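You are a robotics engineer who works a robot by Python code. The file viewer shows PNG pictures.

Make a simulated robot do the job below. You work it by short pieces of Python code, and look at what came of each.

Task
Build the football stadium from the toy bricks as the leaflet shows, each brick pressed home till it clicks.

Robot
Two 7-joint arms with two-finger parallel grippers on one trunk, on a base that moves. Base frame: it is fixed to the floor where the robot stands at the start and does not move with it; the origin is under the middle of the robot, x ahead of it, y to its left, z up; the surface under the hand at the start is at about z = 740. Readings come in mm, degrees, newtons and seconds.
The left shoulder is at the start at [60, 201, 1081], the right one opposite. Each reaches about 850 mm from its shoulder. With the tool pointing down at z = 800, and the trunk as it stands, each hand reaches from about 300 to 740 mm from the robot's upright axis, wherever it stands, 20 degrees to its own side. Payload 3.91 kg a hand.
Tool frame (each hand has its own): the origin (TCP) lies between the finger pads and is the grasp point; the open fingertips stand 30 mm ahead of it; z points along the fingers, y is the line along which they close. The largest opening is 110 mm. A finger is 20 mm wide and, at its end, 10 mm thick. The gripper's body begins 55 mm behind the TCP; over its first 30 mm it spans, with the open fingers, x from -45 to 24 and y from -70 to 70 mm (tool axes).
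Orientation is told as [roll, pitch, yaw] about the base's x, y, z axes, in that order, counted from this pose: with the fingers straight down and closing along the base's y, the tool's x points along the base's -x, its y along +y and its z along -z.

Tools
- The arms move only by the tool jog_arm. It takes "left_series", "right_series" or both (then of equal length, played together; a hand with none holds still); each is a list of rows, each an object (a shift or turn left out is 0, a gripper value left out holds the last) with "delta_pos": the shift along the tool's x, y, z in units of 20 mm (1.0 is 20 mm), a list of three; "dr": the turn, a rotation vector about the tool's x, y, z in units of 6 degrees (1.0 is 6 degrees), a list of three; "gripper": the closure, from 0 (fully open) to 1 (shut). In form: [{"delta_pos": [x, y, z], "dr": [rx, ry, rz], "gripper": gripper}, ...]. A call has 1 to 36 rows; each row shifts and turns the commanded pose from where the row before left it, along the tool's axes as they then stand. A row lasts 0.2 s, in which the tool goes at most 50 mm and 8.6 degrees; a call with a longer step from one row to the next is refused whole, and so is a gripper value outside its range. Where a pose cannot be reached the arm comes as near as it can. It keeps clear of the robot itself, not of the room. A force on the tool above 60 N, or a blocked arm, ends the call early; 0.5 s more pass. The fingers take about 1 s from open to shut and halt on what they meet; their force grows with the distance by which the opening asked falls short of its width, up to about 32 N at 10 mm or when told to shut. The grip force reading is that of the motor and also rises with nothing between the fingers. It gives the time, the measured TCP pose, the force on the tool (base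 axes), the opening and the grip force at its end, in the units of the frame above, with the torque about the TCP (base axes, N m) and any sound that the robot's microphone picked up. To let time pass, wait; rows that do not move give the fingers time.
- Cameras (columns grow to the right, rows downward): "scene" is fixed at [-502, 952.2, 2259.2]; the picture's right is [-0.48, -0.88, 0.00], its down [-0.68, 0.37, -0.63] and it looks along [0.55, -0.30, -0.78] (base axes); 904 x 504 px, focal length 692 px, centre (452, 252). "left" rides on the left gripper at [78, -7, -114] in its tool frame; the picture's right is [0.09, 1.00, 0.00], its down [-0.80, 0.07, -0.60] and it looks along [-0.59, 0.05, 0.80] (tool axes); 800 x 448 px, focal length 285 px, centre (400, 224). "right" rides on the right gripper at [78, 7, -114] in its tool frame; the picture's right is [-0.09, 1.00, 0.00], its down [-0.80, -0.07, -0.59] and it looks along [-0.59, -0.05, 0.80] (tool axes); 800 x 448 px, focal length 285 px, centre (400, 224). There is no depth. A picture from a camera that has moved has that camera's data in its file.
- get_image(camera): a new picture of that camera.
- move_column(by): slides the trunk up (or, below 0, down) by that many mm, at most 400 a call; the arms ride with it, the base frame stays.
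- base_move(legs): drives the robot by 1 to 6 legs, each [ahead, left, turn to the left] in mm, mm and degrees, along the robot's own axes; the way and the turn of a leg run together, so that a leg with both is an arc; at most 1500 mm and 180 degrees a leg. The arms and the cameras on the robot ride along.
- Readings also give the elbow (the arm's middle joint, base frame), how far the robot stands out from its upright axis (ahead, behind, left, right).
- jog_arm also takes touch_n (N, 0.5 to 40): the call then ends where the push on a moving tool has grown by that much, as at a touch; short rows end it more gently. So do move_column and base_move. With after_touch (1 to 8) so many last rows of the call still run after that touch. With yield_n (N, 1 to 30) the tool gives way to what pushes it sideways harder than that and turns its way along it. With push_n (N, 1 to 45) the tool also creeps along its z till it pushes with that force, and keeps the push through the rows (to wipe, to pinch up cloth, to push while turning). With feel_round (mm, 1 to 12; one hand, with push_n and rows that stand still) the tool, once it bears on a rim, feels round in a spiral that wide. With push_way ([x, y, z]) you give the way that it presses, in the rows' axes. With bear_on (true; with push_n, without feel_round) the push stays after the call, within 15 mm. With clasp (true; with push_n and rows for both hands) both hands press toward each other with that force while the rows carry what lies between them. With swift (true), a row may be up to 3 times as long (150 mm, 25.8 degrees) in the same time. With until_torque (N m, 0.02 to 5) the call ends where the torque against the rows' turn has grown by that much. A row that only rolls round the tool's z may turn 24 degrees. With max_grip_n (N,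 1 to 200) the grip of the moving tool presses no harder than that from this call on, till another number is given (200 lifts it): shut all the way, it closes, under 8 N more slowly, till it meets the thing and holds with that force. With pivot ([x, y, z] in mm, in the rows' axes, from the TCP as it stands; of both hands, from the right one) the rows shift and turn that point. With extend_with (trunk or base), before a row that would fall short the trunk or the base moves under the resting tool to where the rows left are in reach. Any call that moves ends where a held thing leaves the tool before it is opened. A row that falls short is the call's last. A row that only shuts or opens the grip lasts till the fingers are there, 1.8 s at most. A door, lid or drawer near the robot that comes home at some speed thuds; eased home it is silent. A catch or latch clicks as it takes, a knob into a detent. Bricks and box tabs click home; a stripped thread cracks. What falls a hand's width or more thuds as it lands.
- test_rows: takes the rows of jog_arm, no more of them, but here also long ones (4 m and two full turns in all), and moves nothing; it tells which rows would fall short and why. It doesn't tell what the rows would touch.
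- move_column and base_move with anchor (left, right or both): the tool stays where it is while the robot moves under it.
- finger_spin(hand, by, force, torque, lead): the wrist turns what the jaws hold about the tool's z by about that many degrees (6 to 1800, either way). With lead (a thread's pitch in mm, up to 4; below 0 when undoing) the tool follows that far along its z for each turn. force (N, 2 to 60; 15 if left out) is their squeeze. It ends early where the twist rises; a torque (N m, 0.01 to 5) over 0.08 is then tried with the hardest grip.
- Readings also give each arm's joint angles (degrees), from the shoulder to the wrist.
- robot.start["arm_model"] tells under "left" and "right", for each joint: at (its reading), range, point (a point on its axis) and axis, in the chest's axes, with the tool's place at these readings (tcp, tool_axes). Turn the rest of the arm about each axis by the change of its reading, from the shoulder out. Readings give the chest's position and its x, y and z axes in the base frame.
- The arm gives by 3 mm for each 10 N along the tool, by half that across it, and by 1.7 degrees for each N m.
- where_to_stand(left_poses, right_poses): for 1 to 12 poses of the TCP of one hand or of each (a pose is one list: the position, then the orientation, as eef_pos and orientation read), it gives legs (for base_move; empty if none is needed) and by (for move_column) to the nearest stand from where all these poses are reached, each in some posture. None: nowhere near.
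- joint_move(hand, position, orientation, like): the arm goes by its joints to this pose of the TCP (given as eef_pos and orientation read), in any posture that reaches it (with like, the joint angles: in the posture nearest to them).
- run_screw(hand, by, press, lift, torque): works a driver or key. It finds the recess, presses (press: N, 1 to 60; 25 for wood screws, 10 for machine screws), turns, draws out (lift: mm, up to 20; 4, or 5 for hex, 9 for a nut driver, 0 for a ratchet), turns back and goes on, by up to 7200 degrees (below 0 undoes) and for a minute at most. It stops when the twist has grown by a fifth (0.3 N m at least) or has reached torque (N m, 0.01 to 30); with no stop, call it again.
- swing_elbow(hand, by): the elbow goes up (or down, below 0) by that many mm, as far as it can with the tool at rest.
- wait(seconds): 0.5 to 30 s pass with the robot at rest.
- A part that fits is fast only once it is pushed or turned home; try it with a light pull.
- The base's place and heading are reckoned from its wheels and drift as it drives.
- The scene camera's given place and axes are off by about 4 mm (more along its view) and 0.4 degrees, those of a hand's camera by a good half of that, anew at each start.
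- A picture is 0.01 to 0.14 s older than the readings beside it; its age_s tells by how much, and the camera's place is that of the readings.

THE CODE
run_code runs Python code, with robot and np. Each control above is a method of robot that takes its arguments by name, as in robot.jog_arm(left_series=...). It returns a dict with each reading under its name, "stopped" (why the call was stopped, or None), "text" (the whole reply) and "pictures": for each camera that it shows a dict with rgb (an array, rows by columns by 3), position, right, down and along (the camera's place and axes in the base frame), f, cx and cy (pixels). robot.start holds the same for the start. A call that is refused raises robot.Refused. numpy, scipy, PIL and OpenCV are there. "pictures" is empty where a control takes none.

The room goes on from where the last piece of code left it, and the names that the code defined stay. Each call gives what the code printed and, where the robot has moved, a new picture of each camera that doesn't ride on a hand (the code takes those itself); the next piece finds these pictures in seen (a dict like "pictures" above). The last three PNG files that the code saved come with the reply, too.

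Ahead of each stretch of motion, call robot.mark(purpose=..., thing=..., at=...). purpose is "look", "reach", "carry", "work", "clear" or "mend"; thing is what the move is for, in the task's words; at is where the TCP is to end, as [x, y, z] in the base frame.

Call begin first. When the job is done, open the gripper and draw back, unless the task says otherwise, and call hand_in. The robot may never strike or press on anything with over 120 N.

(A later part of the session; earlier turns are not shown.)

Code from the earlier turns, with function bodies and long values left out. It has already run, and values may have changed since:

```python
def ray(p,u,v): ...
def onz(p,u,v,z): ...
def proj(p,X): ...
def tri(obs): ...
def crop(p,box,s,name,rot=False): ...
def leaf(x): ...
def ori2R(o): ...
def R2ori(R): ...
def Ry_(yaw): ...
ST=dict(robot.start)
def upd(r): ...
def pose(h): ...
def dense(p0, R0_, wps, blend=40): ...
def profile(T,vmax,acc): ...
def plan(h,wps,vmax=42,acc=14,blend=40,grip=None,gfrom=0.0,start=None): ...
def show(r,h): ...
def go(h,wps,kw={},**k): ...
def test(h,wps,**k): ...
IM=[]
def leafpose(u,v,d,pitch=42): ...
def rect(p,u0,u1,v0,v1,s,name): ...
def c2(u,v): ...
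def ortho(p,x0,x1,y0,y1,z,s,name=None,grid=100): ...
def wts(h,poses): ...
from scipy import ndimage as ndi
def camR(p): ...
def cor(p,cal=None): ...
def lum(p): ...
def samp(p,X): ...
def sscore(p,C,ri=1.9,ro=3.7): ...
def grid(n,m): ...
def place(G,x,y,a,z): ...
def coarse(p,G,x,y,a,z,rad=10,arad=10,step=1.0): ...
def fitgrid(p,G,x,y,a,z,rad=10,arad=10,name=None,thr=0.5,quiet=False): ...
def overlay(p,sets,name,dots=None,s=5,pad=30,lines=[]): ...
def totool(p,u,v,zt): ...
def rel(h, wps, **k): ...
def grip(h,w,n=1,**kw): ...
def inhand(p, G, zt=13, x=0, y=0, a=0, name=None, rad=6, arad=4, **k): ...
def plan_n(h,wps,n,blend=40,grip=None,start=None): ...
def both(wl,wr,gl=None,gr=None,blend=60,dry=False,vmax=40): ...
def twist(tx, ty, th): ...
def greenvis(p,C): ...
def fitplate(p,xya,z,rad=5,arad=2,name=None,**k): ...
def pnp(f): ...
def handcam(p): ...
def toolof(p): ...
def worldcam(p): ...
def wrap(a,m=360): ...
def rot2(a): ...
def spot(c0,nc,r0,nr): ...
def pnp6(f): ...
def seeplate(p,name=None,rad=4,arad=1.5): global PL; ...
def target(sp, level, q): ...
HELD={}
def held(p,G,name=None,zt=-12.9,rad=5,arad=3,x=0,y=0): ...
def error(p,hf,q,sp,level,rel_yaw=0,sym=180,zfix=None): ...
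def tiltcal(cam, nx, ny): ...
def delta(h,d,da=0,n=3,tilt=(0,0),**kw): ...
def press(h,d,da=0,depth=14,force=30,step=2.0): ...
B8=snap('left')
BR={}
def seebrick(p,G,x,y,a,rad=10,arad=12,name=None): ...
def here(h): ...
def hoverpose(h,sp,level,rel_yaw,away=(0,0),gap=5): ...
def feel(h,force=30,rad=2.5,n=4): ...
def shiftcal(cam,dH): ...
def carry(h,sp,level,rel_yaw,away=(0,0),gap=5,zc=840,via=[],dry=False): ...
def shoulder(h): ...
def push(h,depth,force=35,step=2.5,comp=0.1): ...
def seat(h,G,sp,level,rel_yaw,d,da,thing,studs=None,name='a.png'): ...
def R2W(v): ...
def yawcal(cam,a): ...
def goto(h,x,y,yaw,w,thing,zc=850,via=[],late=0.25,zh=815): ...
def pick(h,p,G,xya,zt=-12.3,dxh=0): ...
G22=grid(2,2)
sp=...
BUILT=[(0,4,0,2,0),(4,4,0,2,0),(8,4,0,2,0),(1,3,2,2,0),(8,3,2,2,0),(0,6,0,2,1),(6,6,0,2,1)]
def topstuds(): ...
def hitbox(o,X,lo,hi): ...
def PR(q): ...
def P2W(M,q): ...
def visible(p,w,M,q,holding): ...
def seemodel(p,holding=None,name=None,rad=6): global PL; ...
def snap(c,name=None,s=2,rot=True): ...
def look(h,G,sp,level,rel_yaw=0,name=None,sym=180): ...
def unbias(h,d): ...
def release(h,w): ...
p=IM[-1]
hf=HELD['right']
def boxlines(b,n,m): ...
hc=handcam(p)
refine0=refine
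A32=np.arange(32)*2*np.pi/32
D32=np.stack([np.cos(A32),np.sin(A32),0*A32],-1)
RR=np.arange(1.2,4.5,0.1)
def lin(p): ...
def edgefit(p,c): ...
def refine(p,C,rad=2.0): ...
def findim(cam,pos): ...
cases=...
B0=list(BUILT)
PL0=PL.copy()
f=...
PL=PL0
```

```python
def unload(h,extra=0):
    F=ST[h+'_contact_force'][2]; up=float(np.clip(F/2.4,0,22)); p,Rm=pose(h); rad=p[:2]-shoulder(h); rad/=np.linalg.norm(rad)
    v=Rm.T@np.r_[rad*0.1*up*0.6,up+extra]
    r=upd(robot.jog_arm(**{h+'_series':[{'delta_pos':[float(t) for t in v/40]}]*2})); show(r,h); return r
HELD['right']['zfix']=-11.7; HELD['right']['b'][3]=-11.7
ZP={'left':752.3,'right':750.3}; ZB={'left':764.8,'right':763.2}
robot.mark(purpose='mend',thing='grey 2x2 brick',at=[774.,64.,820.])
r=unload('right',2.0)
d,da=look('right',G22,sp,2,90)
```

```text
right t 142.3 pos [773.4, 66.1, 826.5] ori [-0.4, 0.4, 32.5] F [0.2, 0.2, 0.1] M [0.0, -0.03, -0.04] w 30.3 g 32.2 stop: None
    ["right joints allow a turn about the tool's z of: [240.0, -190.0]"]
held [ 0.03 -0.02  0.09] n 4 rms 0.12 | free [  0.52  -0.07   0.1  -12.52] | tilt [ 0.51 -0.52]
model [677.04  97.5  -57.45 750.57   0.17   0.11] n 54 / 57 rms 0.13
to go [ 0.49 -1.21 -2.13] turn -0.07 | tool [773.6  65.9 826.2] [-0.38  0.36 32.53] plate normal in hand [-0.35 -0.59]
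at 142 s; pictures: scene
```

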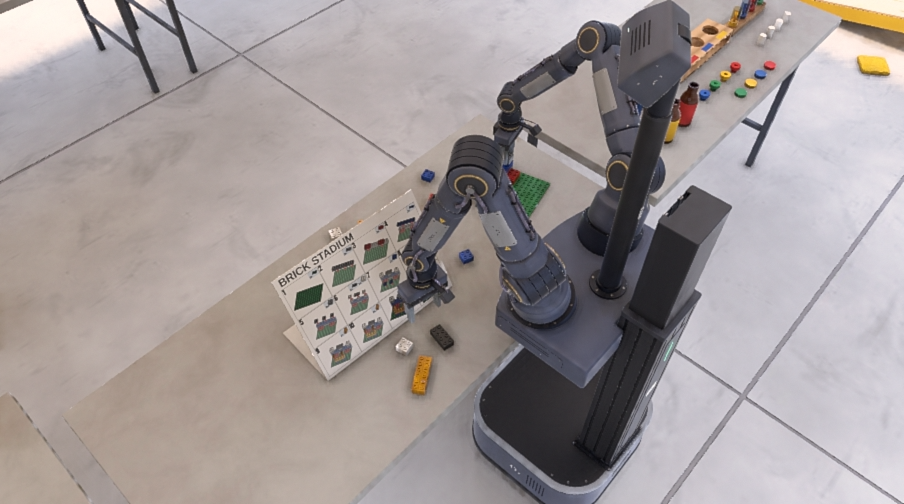

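```python
def seat(h,G,sp,level,rel_yaw,d,da,thing,studs=None,name='a.png'):
    studs=studs or len(G); L_=lambda nm=None: look(h,G,sp,level,rel_yaw,name=nm)
    for k in range(3):
        if np.hypot(*d[:2])<0.85 and abs(da)<0.6: break
        g=1-0.35/max(np.hypot(*d[:2]),0.7)
        delta(h,[d[0]*g,d[1]*g,min(0,d[2]+1.8) if d[2]<-0.3 else 1.5],da*0.9 if abs(da)>0.3 else 0); d,da=L_()
    else:
        if np.hypot(*d[:2])>1.1: print('NOT ALIGNED'); return False
    p=here(h); robot.mark(purpose='work',thing=thing,at=[float(p[0]+d[0]),float(p[1]+d[1]),float(p[2]+d[2]-4.3)])
    r=delta(h,[d[0]*0.4,d[1]*0.4,d[2]-2.8],0); clicked='click' in r['text']; d,da=L_()
    if not clicked and (np.hypot(*d[:2])>0.9 or (d[2]<0.3 and ST[h+'_contact_force'][2]>3.5)): print('ON THE RIM',d); return False
    if not clicked:
        F=3.0*studs+5
        r=push(h,max(4,4.3-d[2]+(F-ST[h+'_contact_force'][2])/2.2-1.0),min(40,F+8)); clicked='click' in r['text']
    d,da=L_(name)
    if not clicked and not r['stopped'] and d[2]>0.8:
        r=push(h,4,15); clicked='click' in r['text']; d,da=L_(name)
    print('CLICK' if clicked else 'NO CLICK',d.round(2)); return clicked
ok=seat('right',G22,sp,2,90,d,da,'grey 2x2 brick')
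```

```text
right t 142.9 pos [774.6, 63.5, 825.4] ori [-0.4, 0.4, 32.5] F [-0.5, 0.0, -1.0] M [0.01, 0.01, 0.01] w 30.5 g 32.1 stop: None
    ["right joints allow a turn about the tool's z of: [240.0, -190.0]"]
held [ 0.03 -0.02  0.08] n 4 rms 0.1 | free [  0.42  -0.06   0.1  -12.37] | tilt [ 0.57 -0.55]
model [676.42  96.47 -57.45 750.3    0.13   0.16] n 53 / 55 rms 0.13
to go [-0.89  0.11 -1.72] turn -0.04 | tool [774.5  63.6 825.5] [-0.38  0.39 32.51] plate normal in hand [-0.32 -0.58]
right t 143.6 pos [773.9, 64.9, 825.4] ori [-0.4, 0.4, 32.5] F [0.1, 0.3, -0.1] M [-0.02, -0.01, -0.02] w 30.5 g 32.9 stop: None
    ["right joints allow a turn about the tool's z of: [240.0, -190.0]"]
held [ 0.03 -0.01  0.07] n 4 rms 0.12 | free [  0.5   -0.05   0.09 -12.48] | tilt [ 0.54 -0.87]
model [676.85  96.54 -57.45 750.13   0.11   0.17] n 53 / 55 rms 0.13
to go [-0.79 -0.67 -1.  ] turn -0.05 | tool [774.8  64.5 824.6] [-0.42  0.43 32.53] plate normal in hand [-0.34 -0.6 ]
right t 144.6 pos [773.1, 63.6, 825.5] ori [-0.4, 0.4, 32.5] F [-0.1, 0.0, -0.3] M [-0.01, 0.03, 0.02] w 30.5 g 31.7 stop: None
    ["right joints allow a turn about the tool's z of: [240.0, -190.0]"]
held [ 0.03 -0.02  0.08] n 4 rms 0.13 | free [  0.54  -0.07   0.12 -12.54] | tilt [ 0.69 -0.76]
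model [676.39  96.66 -57.44 750.63   0.14   0.16] n 55 / 56 rms 0.14
to go [ 0.08  0.23 -1.02] turn -0.05 | tool [773.5  63.7 825.1] [-0.39  0.44 32.53] plate normal in hand [-0.38 -0.6 ]
right t 145.4 pos [774.1, 62.5, 824.2] ori [-0.5, 0.1, 32.5] F [-0.9, -0.7, 6.0] M [0.09, 0.02, 0.02] w 30.5 g 31.8 stop: None
    ["right joints allow a turn about the tool's z of: [240.0, -190.0]"]
held [ 0.02 -0.01  0.18] n 4 rms 0.14 | free [  0.56  -0.06   0.21 -12.6 ] | tilt [ 0.73 -0.71]
model [676.72  96.15 -57.43 750.42   0.11   0.04] n 55 / 56 rms 0.15
to go [-0.36  0.9   0.19] turn -0.15 | tool [774.   62.5 823.9] [-0.47  0.17 32.55] plate normal in hand [-0.2  -0.58]
ON THE RIM [-0.35650957  0.90070668  0.18534593]
at 145 s; pictures: scene
```

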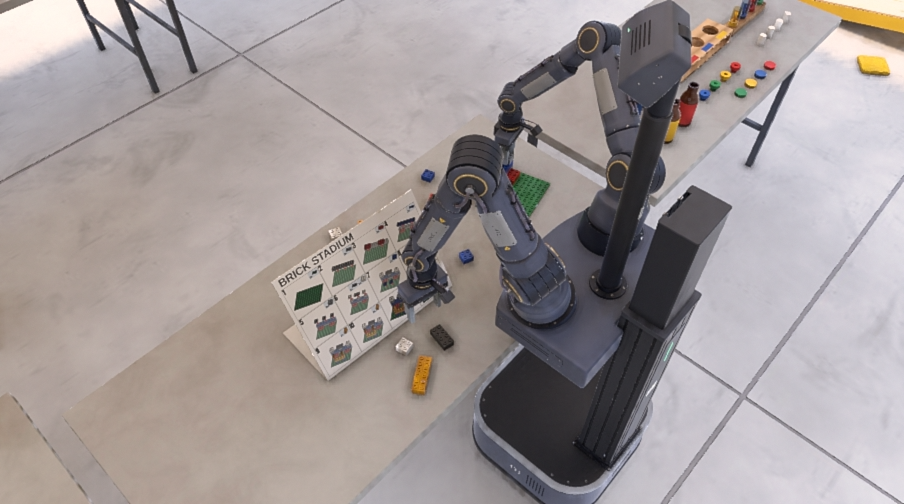

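```python
r=delta('right',[d[0]*1.2,d[1]*1.2,0],0)
d,da=look('right',G22,sp,2,90)
```

```text
right t 146.1 pos [774.2, 62.3, 824.1] ori [-0.2, 0.1, 32.7] F [-1.3, 0.3, 5.9] M [0.14, 0.0, -0.04] w 30.5 g 31.7 stop: None
    ["right joints allow a turn about the tool's z of: [240.0, -190.0]"]
held [ 0.03 -0.01  0.13] n 4 rms 0.11 | free [  0.49  -0.05   0.15 -12.46] | tilt [ 0.54 -0.68]
model [676.56  96.07 -57.38 750.59   0.21   0.11] n 55 / 56 rms 0.12
to go [-0.35  0.93  0.17] turn -0.19 | tool [774.   62.2 823.9] [-0.15  0.08 32.68] plate normal in hand [-0.1  -0.39]
at 146 s; pictures: scene
```

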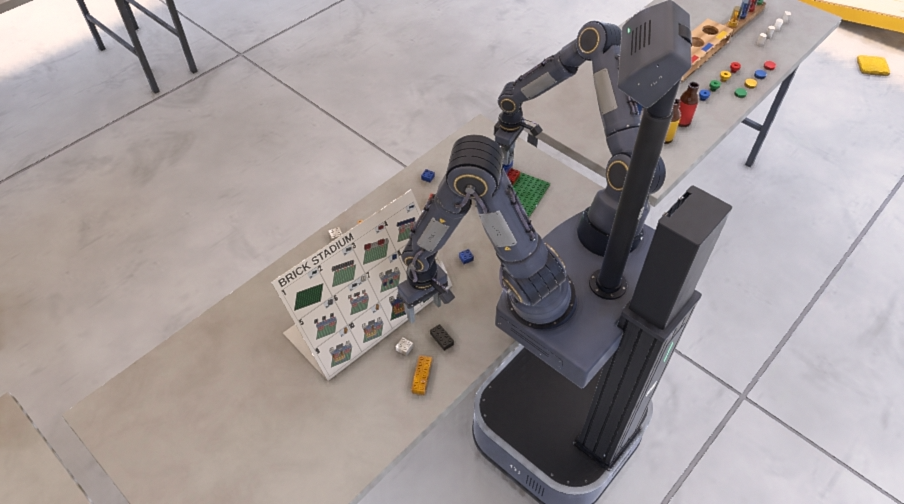

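```python
r=delta('right',[d[0]*1.0,d[1]*1.0,1.2],0)
d,da=look('right',G22,sp,2,90)
```

```text
right t 146.8 pos [774.0, 63.2, 824.7] ori [-0.3, 0.2, 32.6] F [-0.6, -1.2, 3.9] M [0.0, -0.02, -0.03] w 30.5 g 31.9 stop: None
    ["right joints allow a turn about the tool's z of: [240.0, -190.0]"]
held [ 0.03 -0.01  0.14] n 4 rms 0.12 | free [  0.53  -0.06   0.17 -12.54] | tilt [ 0.54 -0.69]
model [676.29  96.61 -57.44 750.83   0.09   0.1 ] n 54 / 55 rms 0.13
to go [-1.07  0.67  0.22] turn -0.14 | tool [774.4  63.1 824.2] [-0.32  0.24 32.56] plate normal in hand [-0.21 -0.45]
at 147 s; pictures: scene
```

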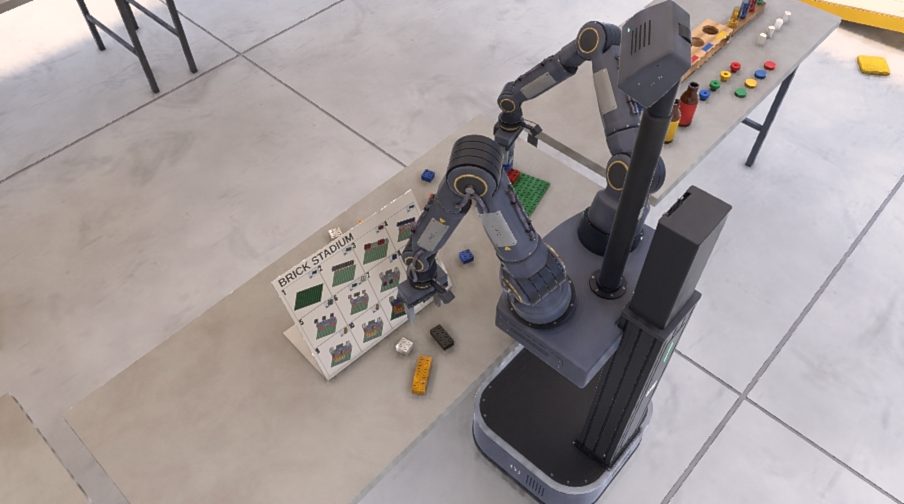

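```python
r=delta('right',[d[0]*1.2,d[1]*1.2,0],0)
d,da=look('right',G22,sp,2,90)
```

```text
right t 147.8 pos [771.7, 62.9, 823.8] ori [-0.3, 0.3, 32.6] F [0.4, 0.3, -1.7] M [-0.01, -0.03, 0.0] w 30.5 g 31.9 stop: None
    ["right joints allow a turn about the tool's z of: [240.0, -190.0]"]
held [ 0.03 -0.01  0.12] n 4 rms 0.11 | free [  0.53  -0.05   0.13 -12.54] | tilt [ 0.41 -0.43]
model [675.38  96.6  -57.37 750.68   0.17   0.18] n 55 / 56 rms 0.12
to go [-0.07  0.02  0.8 ] turn -0.07 | tool [772.6  63.8 823.3] [-0.32  0.28 32.57] plate normal in hand [-0.23 -0.56]
at 148 s; pictures: scene
```

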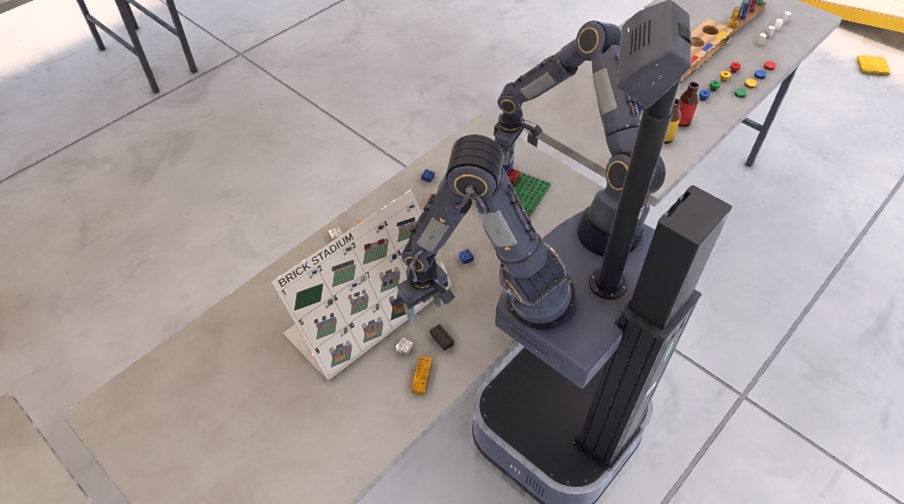

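```python
robot.mark(purpose='work',thing='grey 2x2 brick',at=[772.5,63.5,820.])
r=push('right',10.5,25)
d,da=look('right',G22,sp,2,90,name='a.png')
```

```text
right t 149.0 pos [772.8, 63.4, 820.2] ori [-0.5, 0.0, 32.5] F [-1.2, -1.1, 15.5] M [-0.01, 0.01, -0.04] w 30.5 g 32.1 stop: None
    ["right joints allow a turn about the tool's z of: [240.0, -190.0]", 'heard: click']
held [ 0.03 -0.01  0.02] n 4 rms 0.12 | free [  0.47  -0.05   0.03 -12.42] | tilt [ 0.17 -0.76]
model [675.58  96.34 -57.5  750.34   0.16   0.17] n 53 / 54 rms 0.14
to go [-0.12  0.    4.48] turn -0.04 | tool [772.6  63.4 819.3] [-0.39  0.02 32.52] plate normal in hand [ 0.03 -0.62]
at 149 s; pictures: scene, a.png
```

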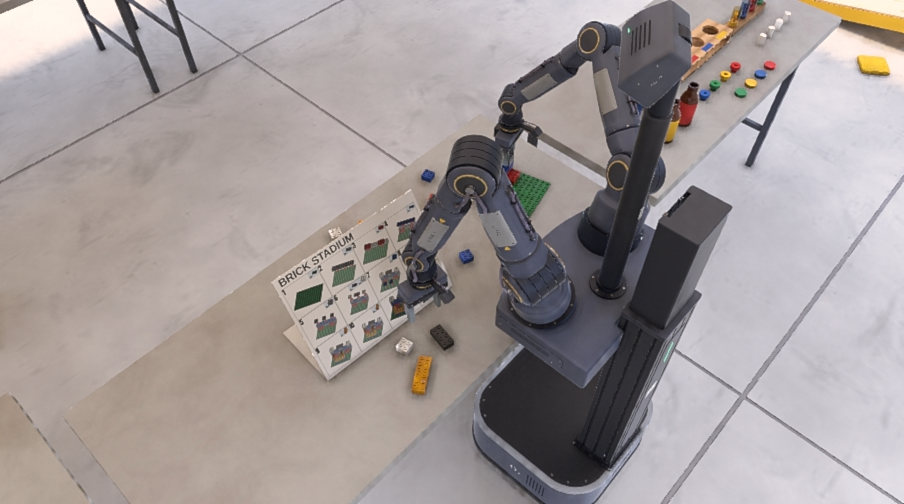

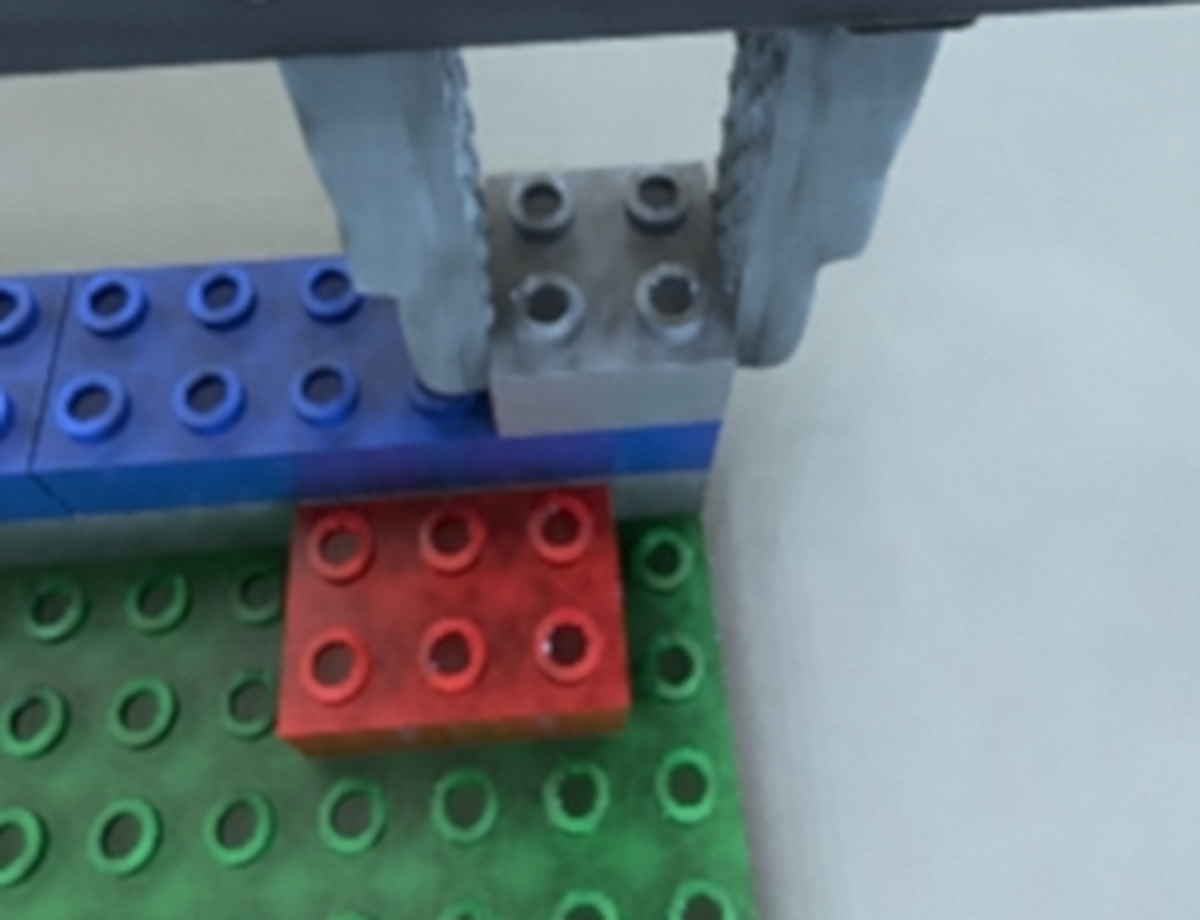

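```python
BUILT.append((10,2,0,2,2))
tiltcal('right',0,-0.18); hf=held(IM[-1],G22,zt=-12); shiftcal('right',[0,-hf['free'][1],0])
tiltcal('left',-0.13,0.17); hf=held(findim('left',[680.0,157.2,784.6]),grid(2,3),zt=-13); shiftcal('left',[0,-hf['free'][1],0])
ZBIAS={'left':0.05,'right':0.65}
def look(h,G,sp,level,rel_yaw=0,name=None,sym=180):
    p=snap(h); old=HELD[h]; zs=old.get('zs',[old['free'][3]]); b=old.get('b',old['free'])
    hf=held(p,G,zt=b[3],x=b[0],y=b[1],rad=2,arad=2)
    if len(G)<=4 and 'zfix' in old: z=old['zfix']; hf['zfix']=z
    elif len(G)<=4: zs=zs+[hf['free'][3]]; z=float(np.mean(zs))+ZBIAS[h]
    else: z=hf['free'][3]
    f2=fitgrid(handcam(p),G,*hf['free'][:3],z,rad=0,quiet=True) if len(G)<=4 else None
    hf['b']=np.r_[f2['xya'],z] if f2 else hf['free'].copy(); hf['zs']=zs; hf['G0']=G
    q,info=seemodel(p,hf)
    d,da=error(p,{'free':hf['b']},q,sp,level,rel_yaw,sym)
    if name: crop(p,(250,30,550,260),4,name,True)
    return d,da
def seat(h,G,sp,level,rel_yaw,d,da,thing,studs=None,name='a.png',land=2.0):
    studs=studs or len(G); L_=lambda nm=None: look(h,G,sp,level,rel_yaw,name=nm); E=lambda: np.hypot(*d[:2])
    for k in range(3):
        if E()<1.1 and abs(da)<0.6: break
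        g=1-0.45/max(E(),0.9)
        delta(h,[d[0]*g,d[1]*g,min(0,d[2]+1.8) if d[2]<-0.3 else 1.5],da*0.9 if abs(da)>0.3 else 0); d,da=L_()
    else:
        if E()>1.4: print('NOT ALIGNED'); return False
    p=here(h); robot.mark(purpose='work',thing=thing,at=[float(p[0]+d[0]),float(p[1]+d[1]),float(p[2]+d[2]-4.3)])
    r=delta(h,[d[0]*0.4,d[1]*0.4,d[2]-land],0); clicked='click' in r['text']; d,da=L_()
    for k in range(3):
        F=ST[h+'_contact_force'][2]
        if clicked or (E()<0.55 and d[2]>0.2) or E()<0.3: break
        g=1+(0.9/E() if F>2 else -0.3)
        r=delta(h,[d[0]*g,d[1]*g,0.8 if F>5 else 0 if F>2 else min(0,d[2]-1.2)],0); clicked='click' in r['text']; d,da=L_()
    else:
        if not((E()<0.55 and d[2]>0.2) or E()<0.3): print('ON THE RIM',d); return False
    if not clicked:
        F=3.0*studs+5
        r=push(h,max(4,4.3-d[2]+(F-ST[h+'_contact_force'][2])/2.2-1.0),min(40,F+8)); clicked='click' in r['text']
    d,da=L_(name)
    if not clicked and not r['stopped'] and d[2]>0.8:
        r=push(h,4,15); clicked='click' in r['text']; d,da=L_(name)
    print('CLICK' if clicked else 'NO CLICK',d.round(2)); return clicked
robot.mark(purpose='clear',thing='grey 2x2 brick',at=[773.,63.,870.])
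r=release('right',52)
x,y,a=BR['g1']
C1=goto('right',x,y,a,52,'grey 2x2 brick',zc=865); f=seebrick(C1,G22,x,y,a,rad=7,name='b.png')
```

```text
held [ 0.22 -0.44  0.07] n 4 rms 0.1 | free [  0.46  -0.46   0.07 -12.4 ] | tilt [-0.01 -0.77]
held [-2.59  0.32 -0.09] n 6 rms 0.13 | free [ -2.25   0.36  -0.1  -13.59] | tilt [0.07 0.27]
right t 149.9 pos [770.9, 61.6, 819.9] ori [-0.5, 0.0, 32.5] F [0.1, 0.2, -0.3] M [-0.03, 0.0, 0.01] w 52.5 g 0.0 stop: None
    ["right joints allow a turn about the tool's z of: [240.0, -190.0]"]
right t 152.9 pos [520.0, 216.8, 815.0] ori [0.2, 0.1, 52.5] F [0.2, -0.1, 0.5] M [-0.05, -0.03, 0.0] w 52.5 g 0.2 stop: None
    ["right joints allow a turn about the tool's z of: [240.0, -240.0]"]
fit [519.31 216.02  51.94] z 763.2 n 4 / 4 rms 0.05 sc 0.82 | free [519.21 215.91  51.94 763.52] 0.04
at 153 s; pictures: scene, a.png, b.png
```

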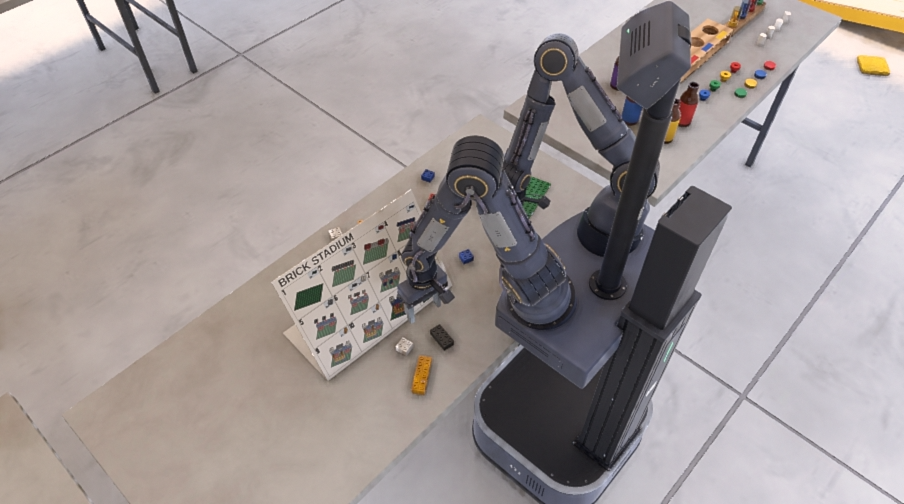

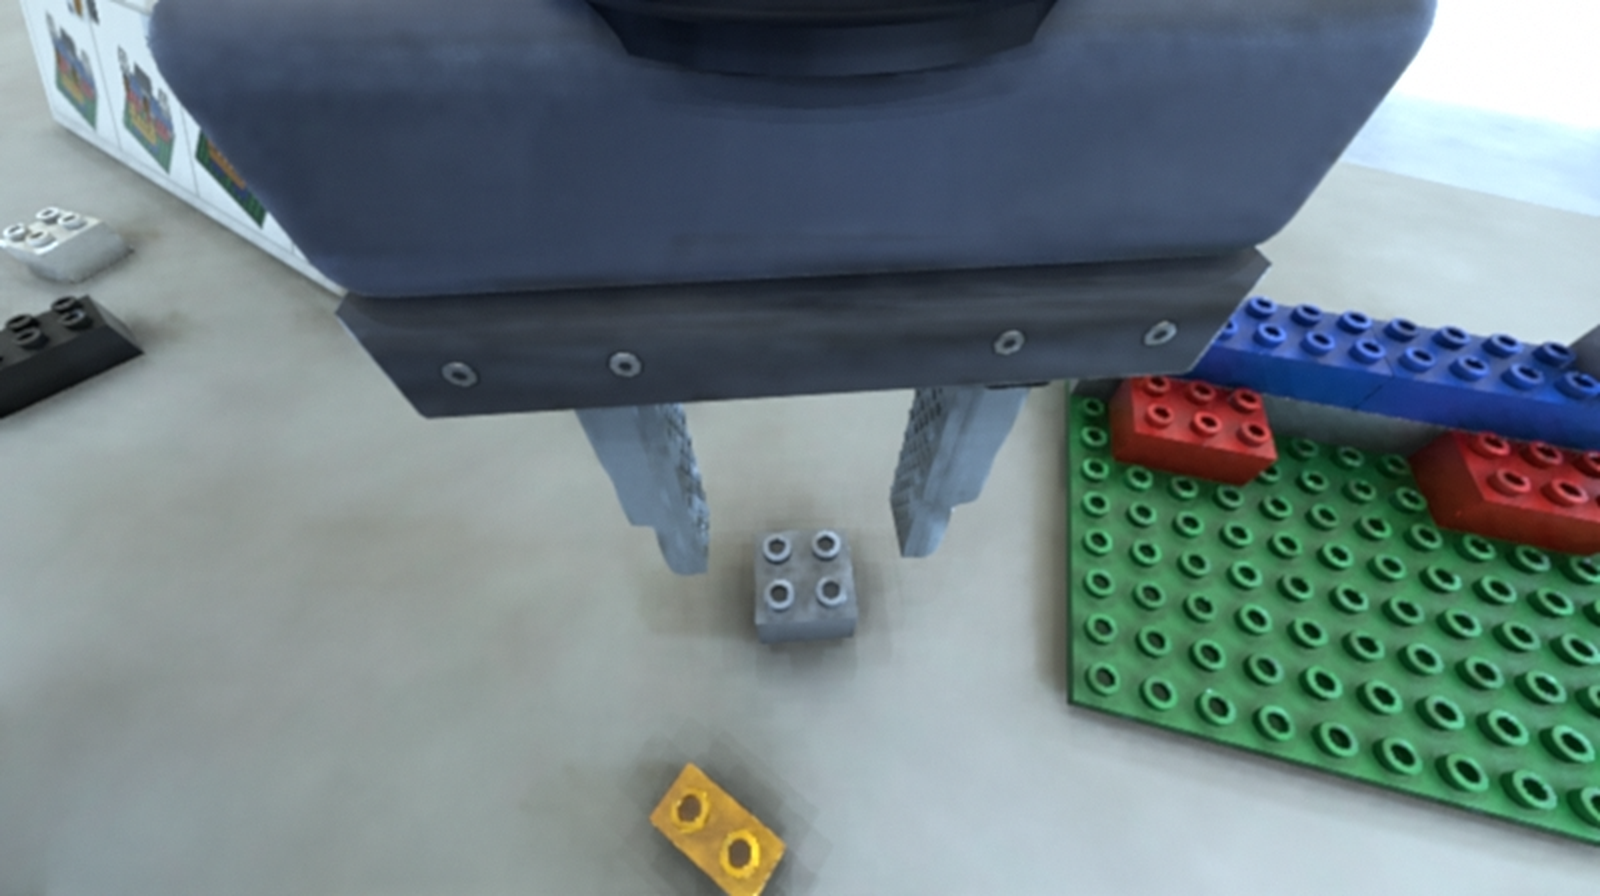

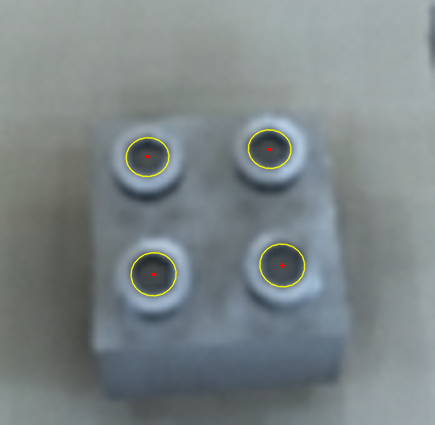

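```python
q,_=seemodel(C1)
hf=pick('right',C1,G22,f['xya'],zt=-12.8)
if 28<ST['right_width']<33:
    sp=spot(5,2,0,2)
    robot.mark(purpose='carry',thing='grey 2x2 brick',at=[729.,130.,820.])
    r=carry('right',sp,2,90,gap=5,zc=865)
    d,da=look('right',G22,sp,2,90,name='b.png')
    if np.hypot(*d[:2])<6: ok=seat('right',G22,sp,2,90,d,da,'grey 2x2 brick')
```

```text
model [675.2   96.88 -57.28 750.82  -0.    -0.06] n 72 / 72 rms 0.14
fit [519.31 216.02  51.94] z 763.2 n 4 / 4 rms 0.05 sc 0.83 | free [519.21 215.91  51.94 763.52] 0.04
right t 155.3 pos [516.4, 218.3, 777.8] ori [0.1, 0.3, 51.9] F [-0.1, -0.7, 2.3] M [-0.01, -0.05, -0.01] w 30.3 g 31.7 stop: None
    ["right joints allow a turn about the tool's z of: [240.0, -240.0]"]
held [-0.92  0.14  0.18] n 4 rms 0.24 | free [  0.21   0.06   0.11 -14.77] | tilt [-1.05 -0.6 ]
right t 158.2 pos [729.9, 127.9, 832.6] ori [0.3, 0.0, 32.5] F [0.0, 0.3, -0.2] M [0.0, -0.01, 0.01] w 30.3 g 32.2 stop: None
    ["right joints allow a turn about the tool's z of: [230.0, -210.0]"]
held [0.22 0.06 0.02] n 4 rms 0.12 | free [ -0.25   0.1    0.02 -13.97] | tilt [ 0.16 -1.1 ]
model [674.48  96.09 -57.46 750.33   0.06   0.06] n 54 / 56 rms 0.11
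to go [-1.19  2.4  -6.15] turn 0.05 | tool [730.2 128.  832.3] [ 0.3   0.01 32.47] plate normal in hand [0.01 0.23]
right t 159.1 pos [729.3, 131.0, 827.5] ori [0.2, 0.0, 32.5] F [0.8, 0.4, -0.6] M [-0.02, 0.01, -0.05] w 30.3 g 31.5 stop: None
    ["right joints allow a turn about the tool's z of: [230.0, -210.0]"]
held [-0.39  0.1   0.07] n 4 rms 0.09 | free [ -0.22   0.08   0.08 -14.01] | tilt [ 0.16 -1.11]
model [674.68  96.49 -57.46 749.77  -0.02  -0.  ] n 53 / 56 rms 0.11
to go [-0.13 -0.24 -2.09] turn -0.0 | tool [729.2 131.2 827.5] [ 0.21 -0.04 32.48] plate normal in hand [0.05 0.22]
right t 159.8 pos [729.6, 131.0, 827.4] ori [0.2, 0.0, 32.5] F [-0.9, 0.8, 7.5] M [-0.09, 0.13, -0.03] w 30.3 g 32.2 stop: None
    ["right joints allow a turn about the tool's z of: [230.0, -210.0]"]
held [-0.46  0.12  0.08] n 4 rms 0.07 | free [ -0.2    0.09   0.08 -14.06] | tilt [-0.03 -0.76]
model [674.85  96.02 -57.45 750.4   -0.04   0.07] n 54 / 55 rms 0.12
to go [-0.6  -0.69 -0.64] turn -0.03 | tool [730.  131.2 826.6] [ 0.19 -0.01 32.5 ] plate normal in hand [0.09 0.19]
right t 160.8 pos [728.7, 129.0, 825.2] ori [0.3, -0.2, 32.4] F [-0.1, 1.1, 5.2] M [0.03, 0.0, -0.02] w 30.3 g 31.7 stop: None
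    ["right joints allow a turn about the tool's z of: [230.0, -210.0]"]
held [-0.46  0.13  0.05] n 4 rms 0.09 | free [ -0.18   0.11   0.05 -14.04] | tilt [-0.08 -0.95]
model [674.24  95.7  -57.52 750.36  -0.01   0.08] n 56 / 57 rms 0.14
to go [0.53 0.23 0.46] turn -0.03 | tool [728.3 129.7 825.4] [ 0.35 -0.14 32.47] plate normal in hand [0.21 0.31]
right t 162.2 pos [730.0, 129.8, 825.6] ori [0.1, 0.0, 32.6] F [0.3, 0.1, -1.3] M [0.0, 0.04, 0.0] w 30.3 g 32.0 stop: None
    ["right joints allow a turn about the tool's z of: [230.0, -210.0]"]
held [-0.51  0.12  0.05] n 4 rms 0.08 | free [ -0.27   0.1    0.05 -13.94] | tilt [ 0.14 -0.99]
model [675.69  95.78 -57.3  749.93  -0.04   0.05] n 56 / 57 rms 0.14
to go [0.56 0.24 0.41] turn 0.04 | tool [729.6 130.2 825. ] [ 0.18  0.04 32.61] plate normal in hand [0.02 0.18]
right t 162.9 pos [729.1, 130.0, 825.2] ori [0.1, 0.0, 32.6] F [0.4, 0.1, -0.5] M [-0.02, -0.01, 0.0] w 30.3 g 32.2 stop: None
    ["right joints allow a turn about the tool's z of: [230.0, -210.0]"]
held [-0.5   0.13  0.14] n 4 rms 0.1 | free [ -0.22   0.1    0.13 -13.96] | tilt [-0.05 -1.02]
model [675.58  95.07 -57.36 749.64  -0.1    0.06] n 54 / 56 rms 0.13
to go [0.57 0.23 0.36] turn -0.03 | tool [729.5 129.5 824.7] [ 0.12  0.05 32.53] plate normal in hand [0.05 0.17]
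ON THE RIM [0.56527794 0.23131764 0.35952087]
at 163 s; pictures: scene, b.png
```

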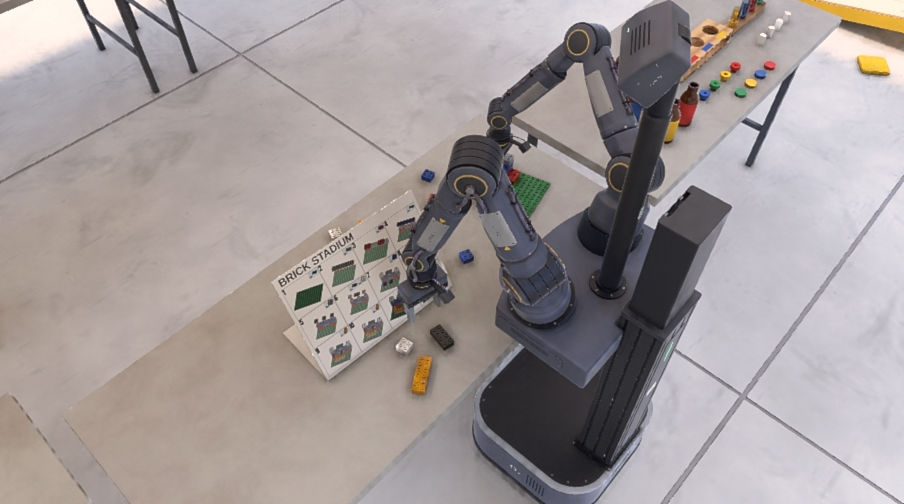

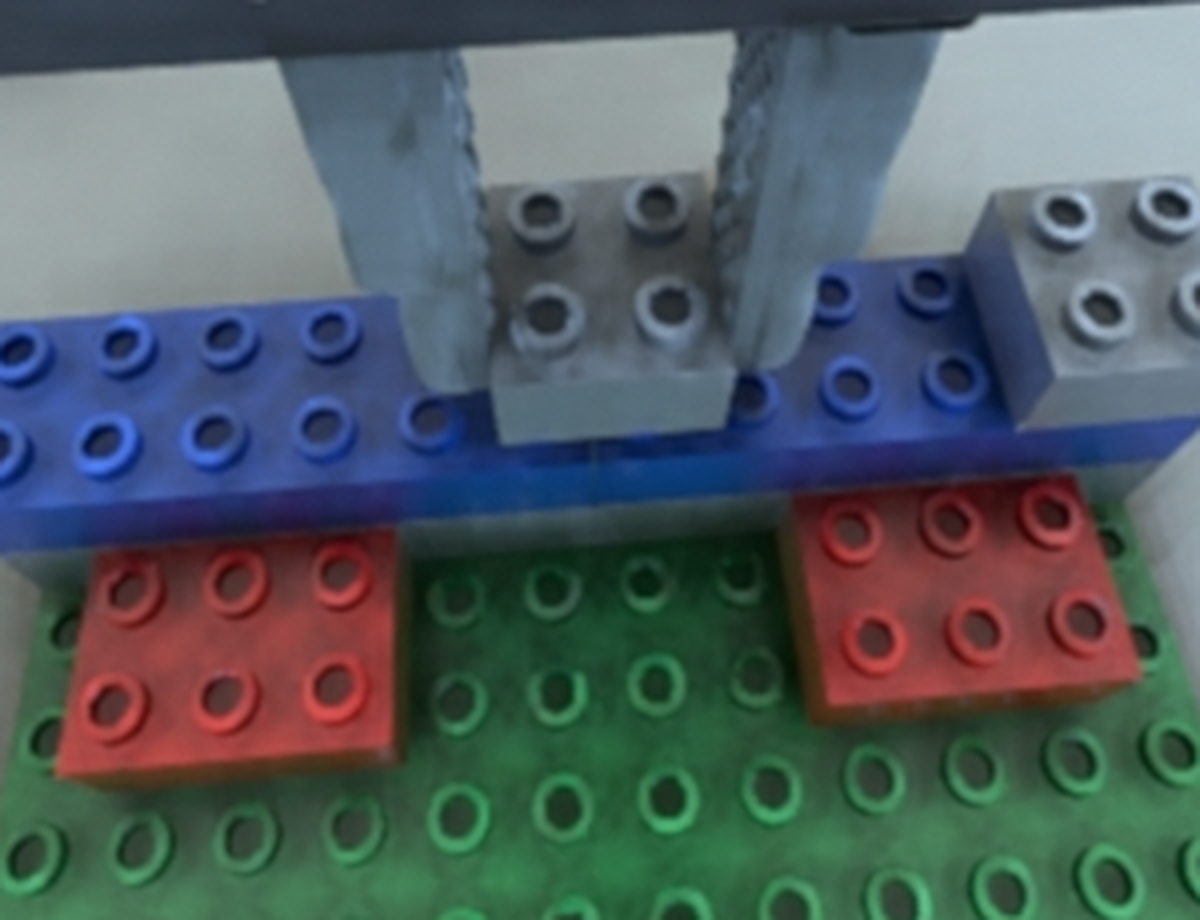

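```python
robot.mark(purpose='work',thing='grey 2x2 brick',at=[729.5,129.5,821.])
r=push('right',10.5,25)
d,da=look('right',G22,sp,2,90,name='a.png')
```

```text
right t 164.3 pos [729.9, 131.1, 823.1] ori [0.0, 0.1, 32.6] F [-2.3, -2.4, 21.3] M [-0.15, 0.22, -0.01] w 30.3 g 31.5 stop: None
    ["right joints allow a turn about the tool's z of: [230.0, -210.0]", 'heard: click']
held [-0.55  0.13  0.12] n 4 rms 0.1 | free [ -0.22   0.1    0.12 -14.02] | tilt [ 0.06 -1.16]
model [676.21  95.97 -57.35 751.05  -0.01  -0.05] n 55 / 56 rms 0.14
to go [0.57 0.22 3.5 ] turn 0.01 | tool [730.1 130.5 823.1] [ 0.04  0.06 32.52] plate normal in hand [-0.1   0.08]
at 164 s; pictures: scene, a.png
```

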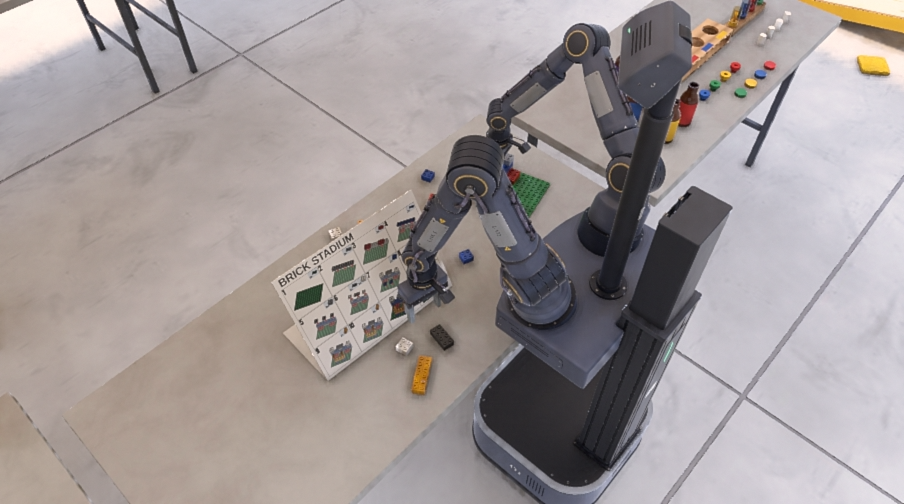

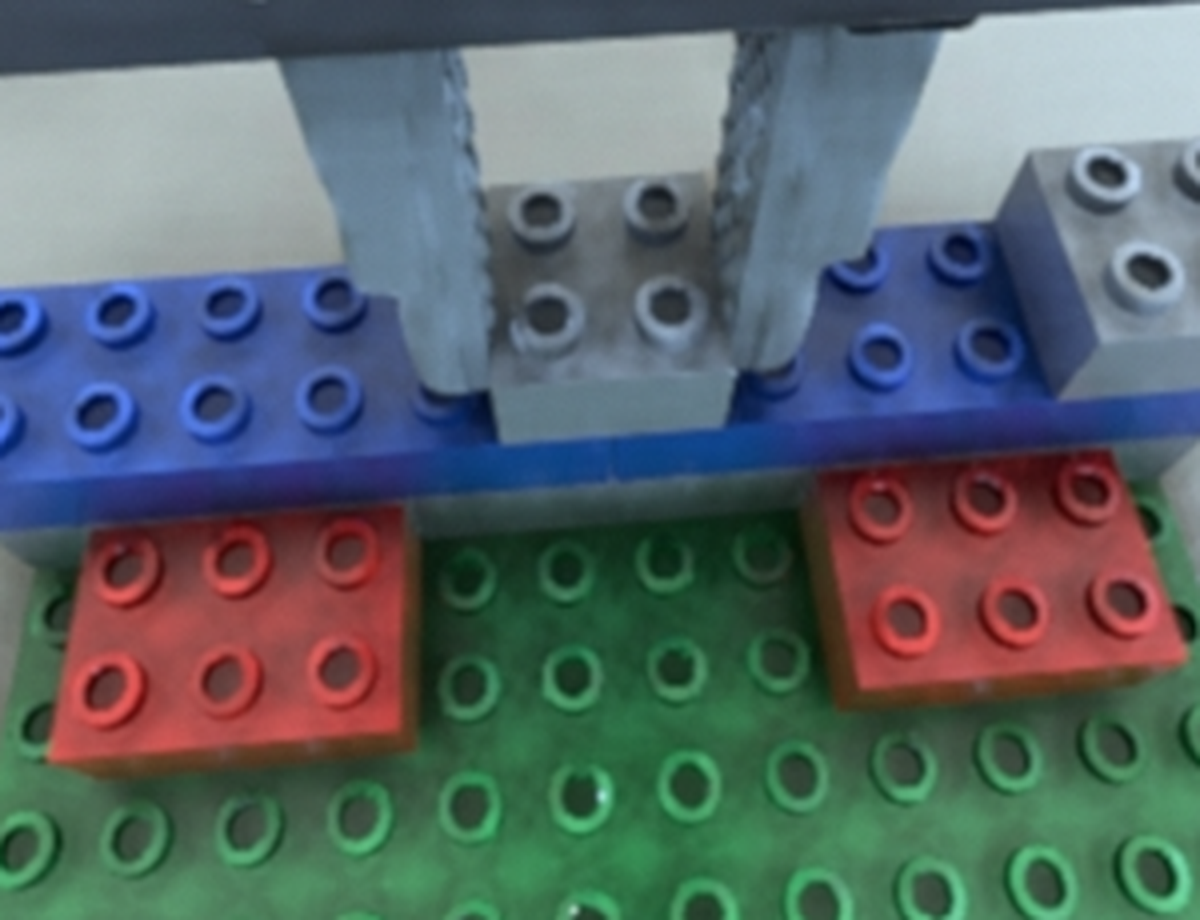

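```python
BUILT.append((5,2,0,2,2)); ZBIAS={'left':0.05,'right':0.15}
def rgbs(p,X):
    uv=proj(p,X)-0.5; raw=p.get('raw',p)
    return np.stack([ndi.map_coordinates(raw['rgb'][...,k].astype(float),[uv[...,1],uv[...,0]],order=3,mode='nearest') for k in range(3)],-1)
def edges(hc,b,n,m):
    out=[]; e=n*8-0.1; s=np.arange(-1.6,1.61,0.05); wy=m*8-4
    for x0,dz,ys in((e,-4.5,np.linspace(-2,2,5) if m==2 else np.array([-6.8,-6.3,6.3,6.8])),(-e,-4.5,np.linspace(-wy,wy,13)),(-e,-23.7,np.linspace(-wy,wy,13))):
        X,Y=np.meshgrid(x0+s,ys,indexing='ij'); W=place(np.c_[X.ravel(),Y.ravel()],b[0],b[1],b[2],b[3]+dz).reshape(len(s),len(ys),3)
        I=rgbs(hc,W).mean(1); g=np.linalg.norm(ndi.gaussian_filter1d(I,3,axis=0,order=1,mode='nearest'),axis=1); k=g.argmax()
        out.append((s[k].round(2),(g[k]*20).round(0)))
    return out
for pos,zt in(([772.8,63.4,820.2],-11.6),([774.6,63.5,825.4],-11.6),([777.9,62.1,830.1],-11.6),([729.9,131.1,823.1],-14.3),([729.3,131.0,827.5],-14.3),([729.9,127.9,832.6],-14.3)):
    pp=findim('right',pos); hc=handcam(pp)
    for dz in(0,1):
        f=fitgrid(hc,G22,0,0,0,zt+dz,rad=2,arad=2,quiet=True); print(zt,dz,f['free'][3].round(2),[(float(a),float(b)) for a,b in edges(hc,np.r_[f['xya'],zt+dz],2,2)])
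```

```text
-11.6 0 -12.4 [(-0.05, 68.0), (0.8, 23.0), (0.25, 68.0)]
-11.6 1 -12.4 [(-0.15, 68.0), (0.95, 23.0), (0.45, 68.0)]
-11.6 0 -12.34 [(-0.05, 74.0), (0.7, 29.0), (0.2, 107.0)]
-11.6 1 -12.34 [(-0.15, 74.0), (0.8, 29.0), (0.35, 108.0)]
-11.6 0 -12.16 [(-0.05, 81.0), (0.75, 32.0), (0.25, 110.0)]
-11.6 1 -12.16 [(-0.15, 81.0), (0.85, 32.0), (0.45, 110.0)]
-14.3 0 -14.02 [(-0.1, 53.0), (0.8, 12.0), (0.35, 72.0)]
-14.3 1 -14.02 [(-0.2, 53.0), (0.95, 12.0), (0.5, 72.0)]
-14.3 0 -14.01 [(-0.1, 52.0), (0.85, 13.0), (0.3, 96.0)]
-14.3 1 -14.01 [(-0.2, 52.0), (0.95, 13.0), (0.45, 96.0)]
-14.3 0 -13.97 [(-0.1, 51.0), (0.75, 14.0), (0.25, 93.0)]
-14.3 1 -13.97 [(-0.2, 51.0), (0.9, 14.0), (0.45, 94.0)]
at 164 s; pictures: none, as the robot has not moved
```

```python
def look(h,G,sp,level,rel_yaw=0,name=None,sym=180):
    p=snap(h); old=HELD[h]; zs=old.get('zs',[]); b=old.get('b',old['free']); hc=handcam(p)
    hf=held(p,G,zt=b[3],x=b[0],y=b[1],rad=2,arad=2); z=hf['free'][3]; hf['b']=hf['free'].copy()
    if len(G)<=4:
        n=len(np.unique(G[:,0])); m=len(G)//n; z0=float(np.clip(z,b[3]-1.5,b[3]+1.5))
        f2=fitgrid(hc,G,*hf['xya'],z0,rad=0,quiet=True); e=edges(hc,np.r_[f2['xya'],z0],n,m)
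        ze=z0+(e[0][0]-e[2][0]+0.35)/0.28; good=n==2 and min(e[0][1],e[2][1])>22 and abs(ze-z)<1.8
        print('   z studs',round(z,2),'z edges',round(ze,2),[(float(a),float(c)) for a,c in e],good)
        zs=zs+[0.55*ze+0.45*(z+ZBIAS[h]) if good else z+ZBIAS[h]]; z=float(np.mean(zs))
        if 'zfix' in old: z=hf['zfix']=old['zfix']
        hf['b']=np.r_[fitgrid(hc,G,*hf['xya'],z,rad=0,quiet=True)['xya'],z]
    hf['zs']=zs; hf['G0']=G
    q,info=seemodel(p,hf)
    d,da=error(p,{'free':hf['b']},q,sp,level,rel_yaw,sym)
    if name: crop(p,(250,30,550,260),4,name,True)
    return d,da
def caught(h,d):
    e=rot2(-R2ori(pose(h)[1])[2])@d[:2]; s=e[0]+0.58*d[2]
    return (np.hypot(*e)<0.5 and d[2]>0.2) or np.hypot(*e)<0.3 or (abs(e[1])<0.35 and abs(s-0.62)<0.33 and abs(e[0])<0.7 and d[2]>0.15)
def seat(h,G,sp,level,rel_yaw,d,da,thing,studs=None,name='a.png',land=2.0):
    studs=studs or len(G); L_=lambda nm=None: look(h,G,sp,level,rel_yaw,name=nm); E=lambda: np.hypot(*d[:2])
    for k in range(3):
        if E()<1.1 and abs(da)<0.8: break
        g=1-0.45/max(E(),0.9)
        delta(h,[d[0]*g,d[1]*g,min(0,d[2]+1.8) if d[2]<-0.3 else 1.5],da*0.9 if abs(da)>0.3 else 0); d,da=L_()
    else:
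        if E()>1.4: print('NOT ALIGNED'); return False
    p=here(h); robot.mark(purpose='work',thing=thing,at=[float(p[0]+d[0]),float(p[1]+d[1]),float(p[2]+d[2]-4.3)])
    r=delta(h,[d[0]*0.4,d[1]*0.4,d[2]-land],0); clicked='click' in r['text']; d,da=L_()
    for k in range(2):
        F=ST[h+'_contact_force'][2]
        if clicked or caught(h,d): break
        g=1+(0.9/E() if F>2 else -0.3)
        r=delta(h,[d[0]*g,d[1]*g,0.8 if F>5 else 0 if F>2 else min(0,d[2]-1.2)],0); clicked='click' in r['text']; d,da=L_()
    if not(clicked or caught(h,d)): print('ON THE RIM',d); return False
    if not clicked:
        F=3.0*studs+5
        r=push(h,max(4,4.3-d[2]+(F-ST[h+'_contact_force'][2])/2.2-1.0),min(40,F+8)); clicked='click' in r['text']
    d,da=L_(name)
    if not clicked and not r['stopped'] and d[2]>0.8:
        r=push(h,4,15); clicked='click' in r['text']; d,da=L_(name)
    print('CLICK' if clicked else 'NO CLICK',d.round(2)); return clicked
robot.mark(purpose='clear',thing='grey 2x2 brick',at=[730.,130.,875.])
r=release('right',50)
x,y,a=677.5,368.5,4
C1=goto('right',x,y,a,52,'grey 2x2 brick',zc=865); f=seebrick(C1,G22,x,y,a,rad=7,name='b.png')
```

```text
right t 165.1 pos [729.7, 130.3, 824.1] ori [-0.1, -0.2, 32.6] F [-0.2, 0.6, 0.0] M [-0.01, 0.0, -0.01] w 50.4 g 0.1 stop: None
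    ["right joints allow a turn about the tool's z of: [230.0, -210.0]"]
right t 168.4 pos [677.8, 369.4, 815.7] ori [0.0, 0.0, 4.0] F [0.5, 0.0, -0.7] M [-0.02, 0.03, 0.0] w 52.5 g 0.2 stop: None
    ["right joints allow a turn about the tool's z of: [160.0, -250.0]"]
fit [677.1  368.76   3.72] z 763.2 n 4 / 4 rms 0.04 sc 0.82 | free [677.24 368.75   3.71 762.88] 0.03
at 168 s; pictures: scene, a.png, b.png
```

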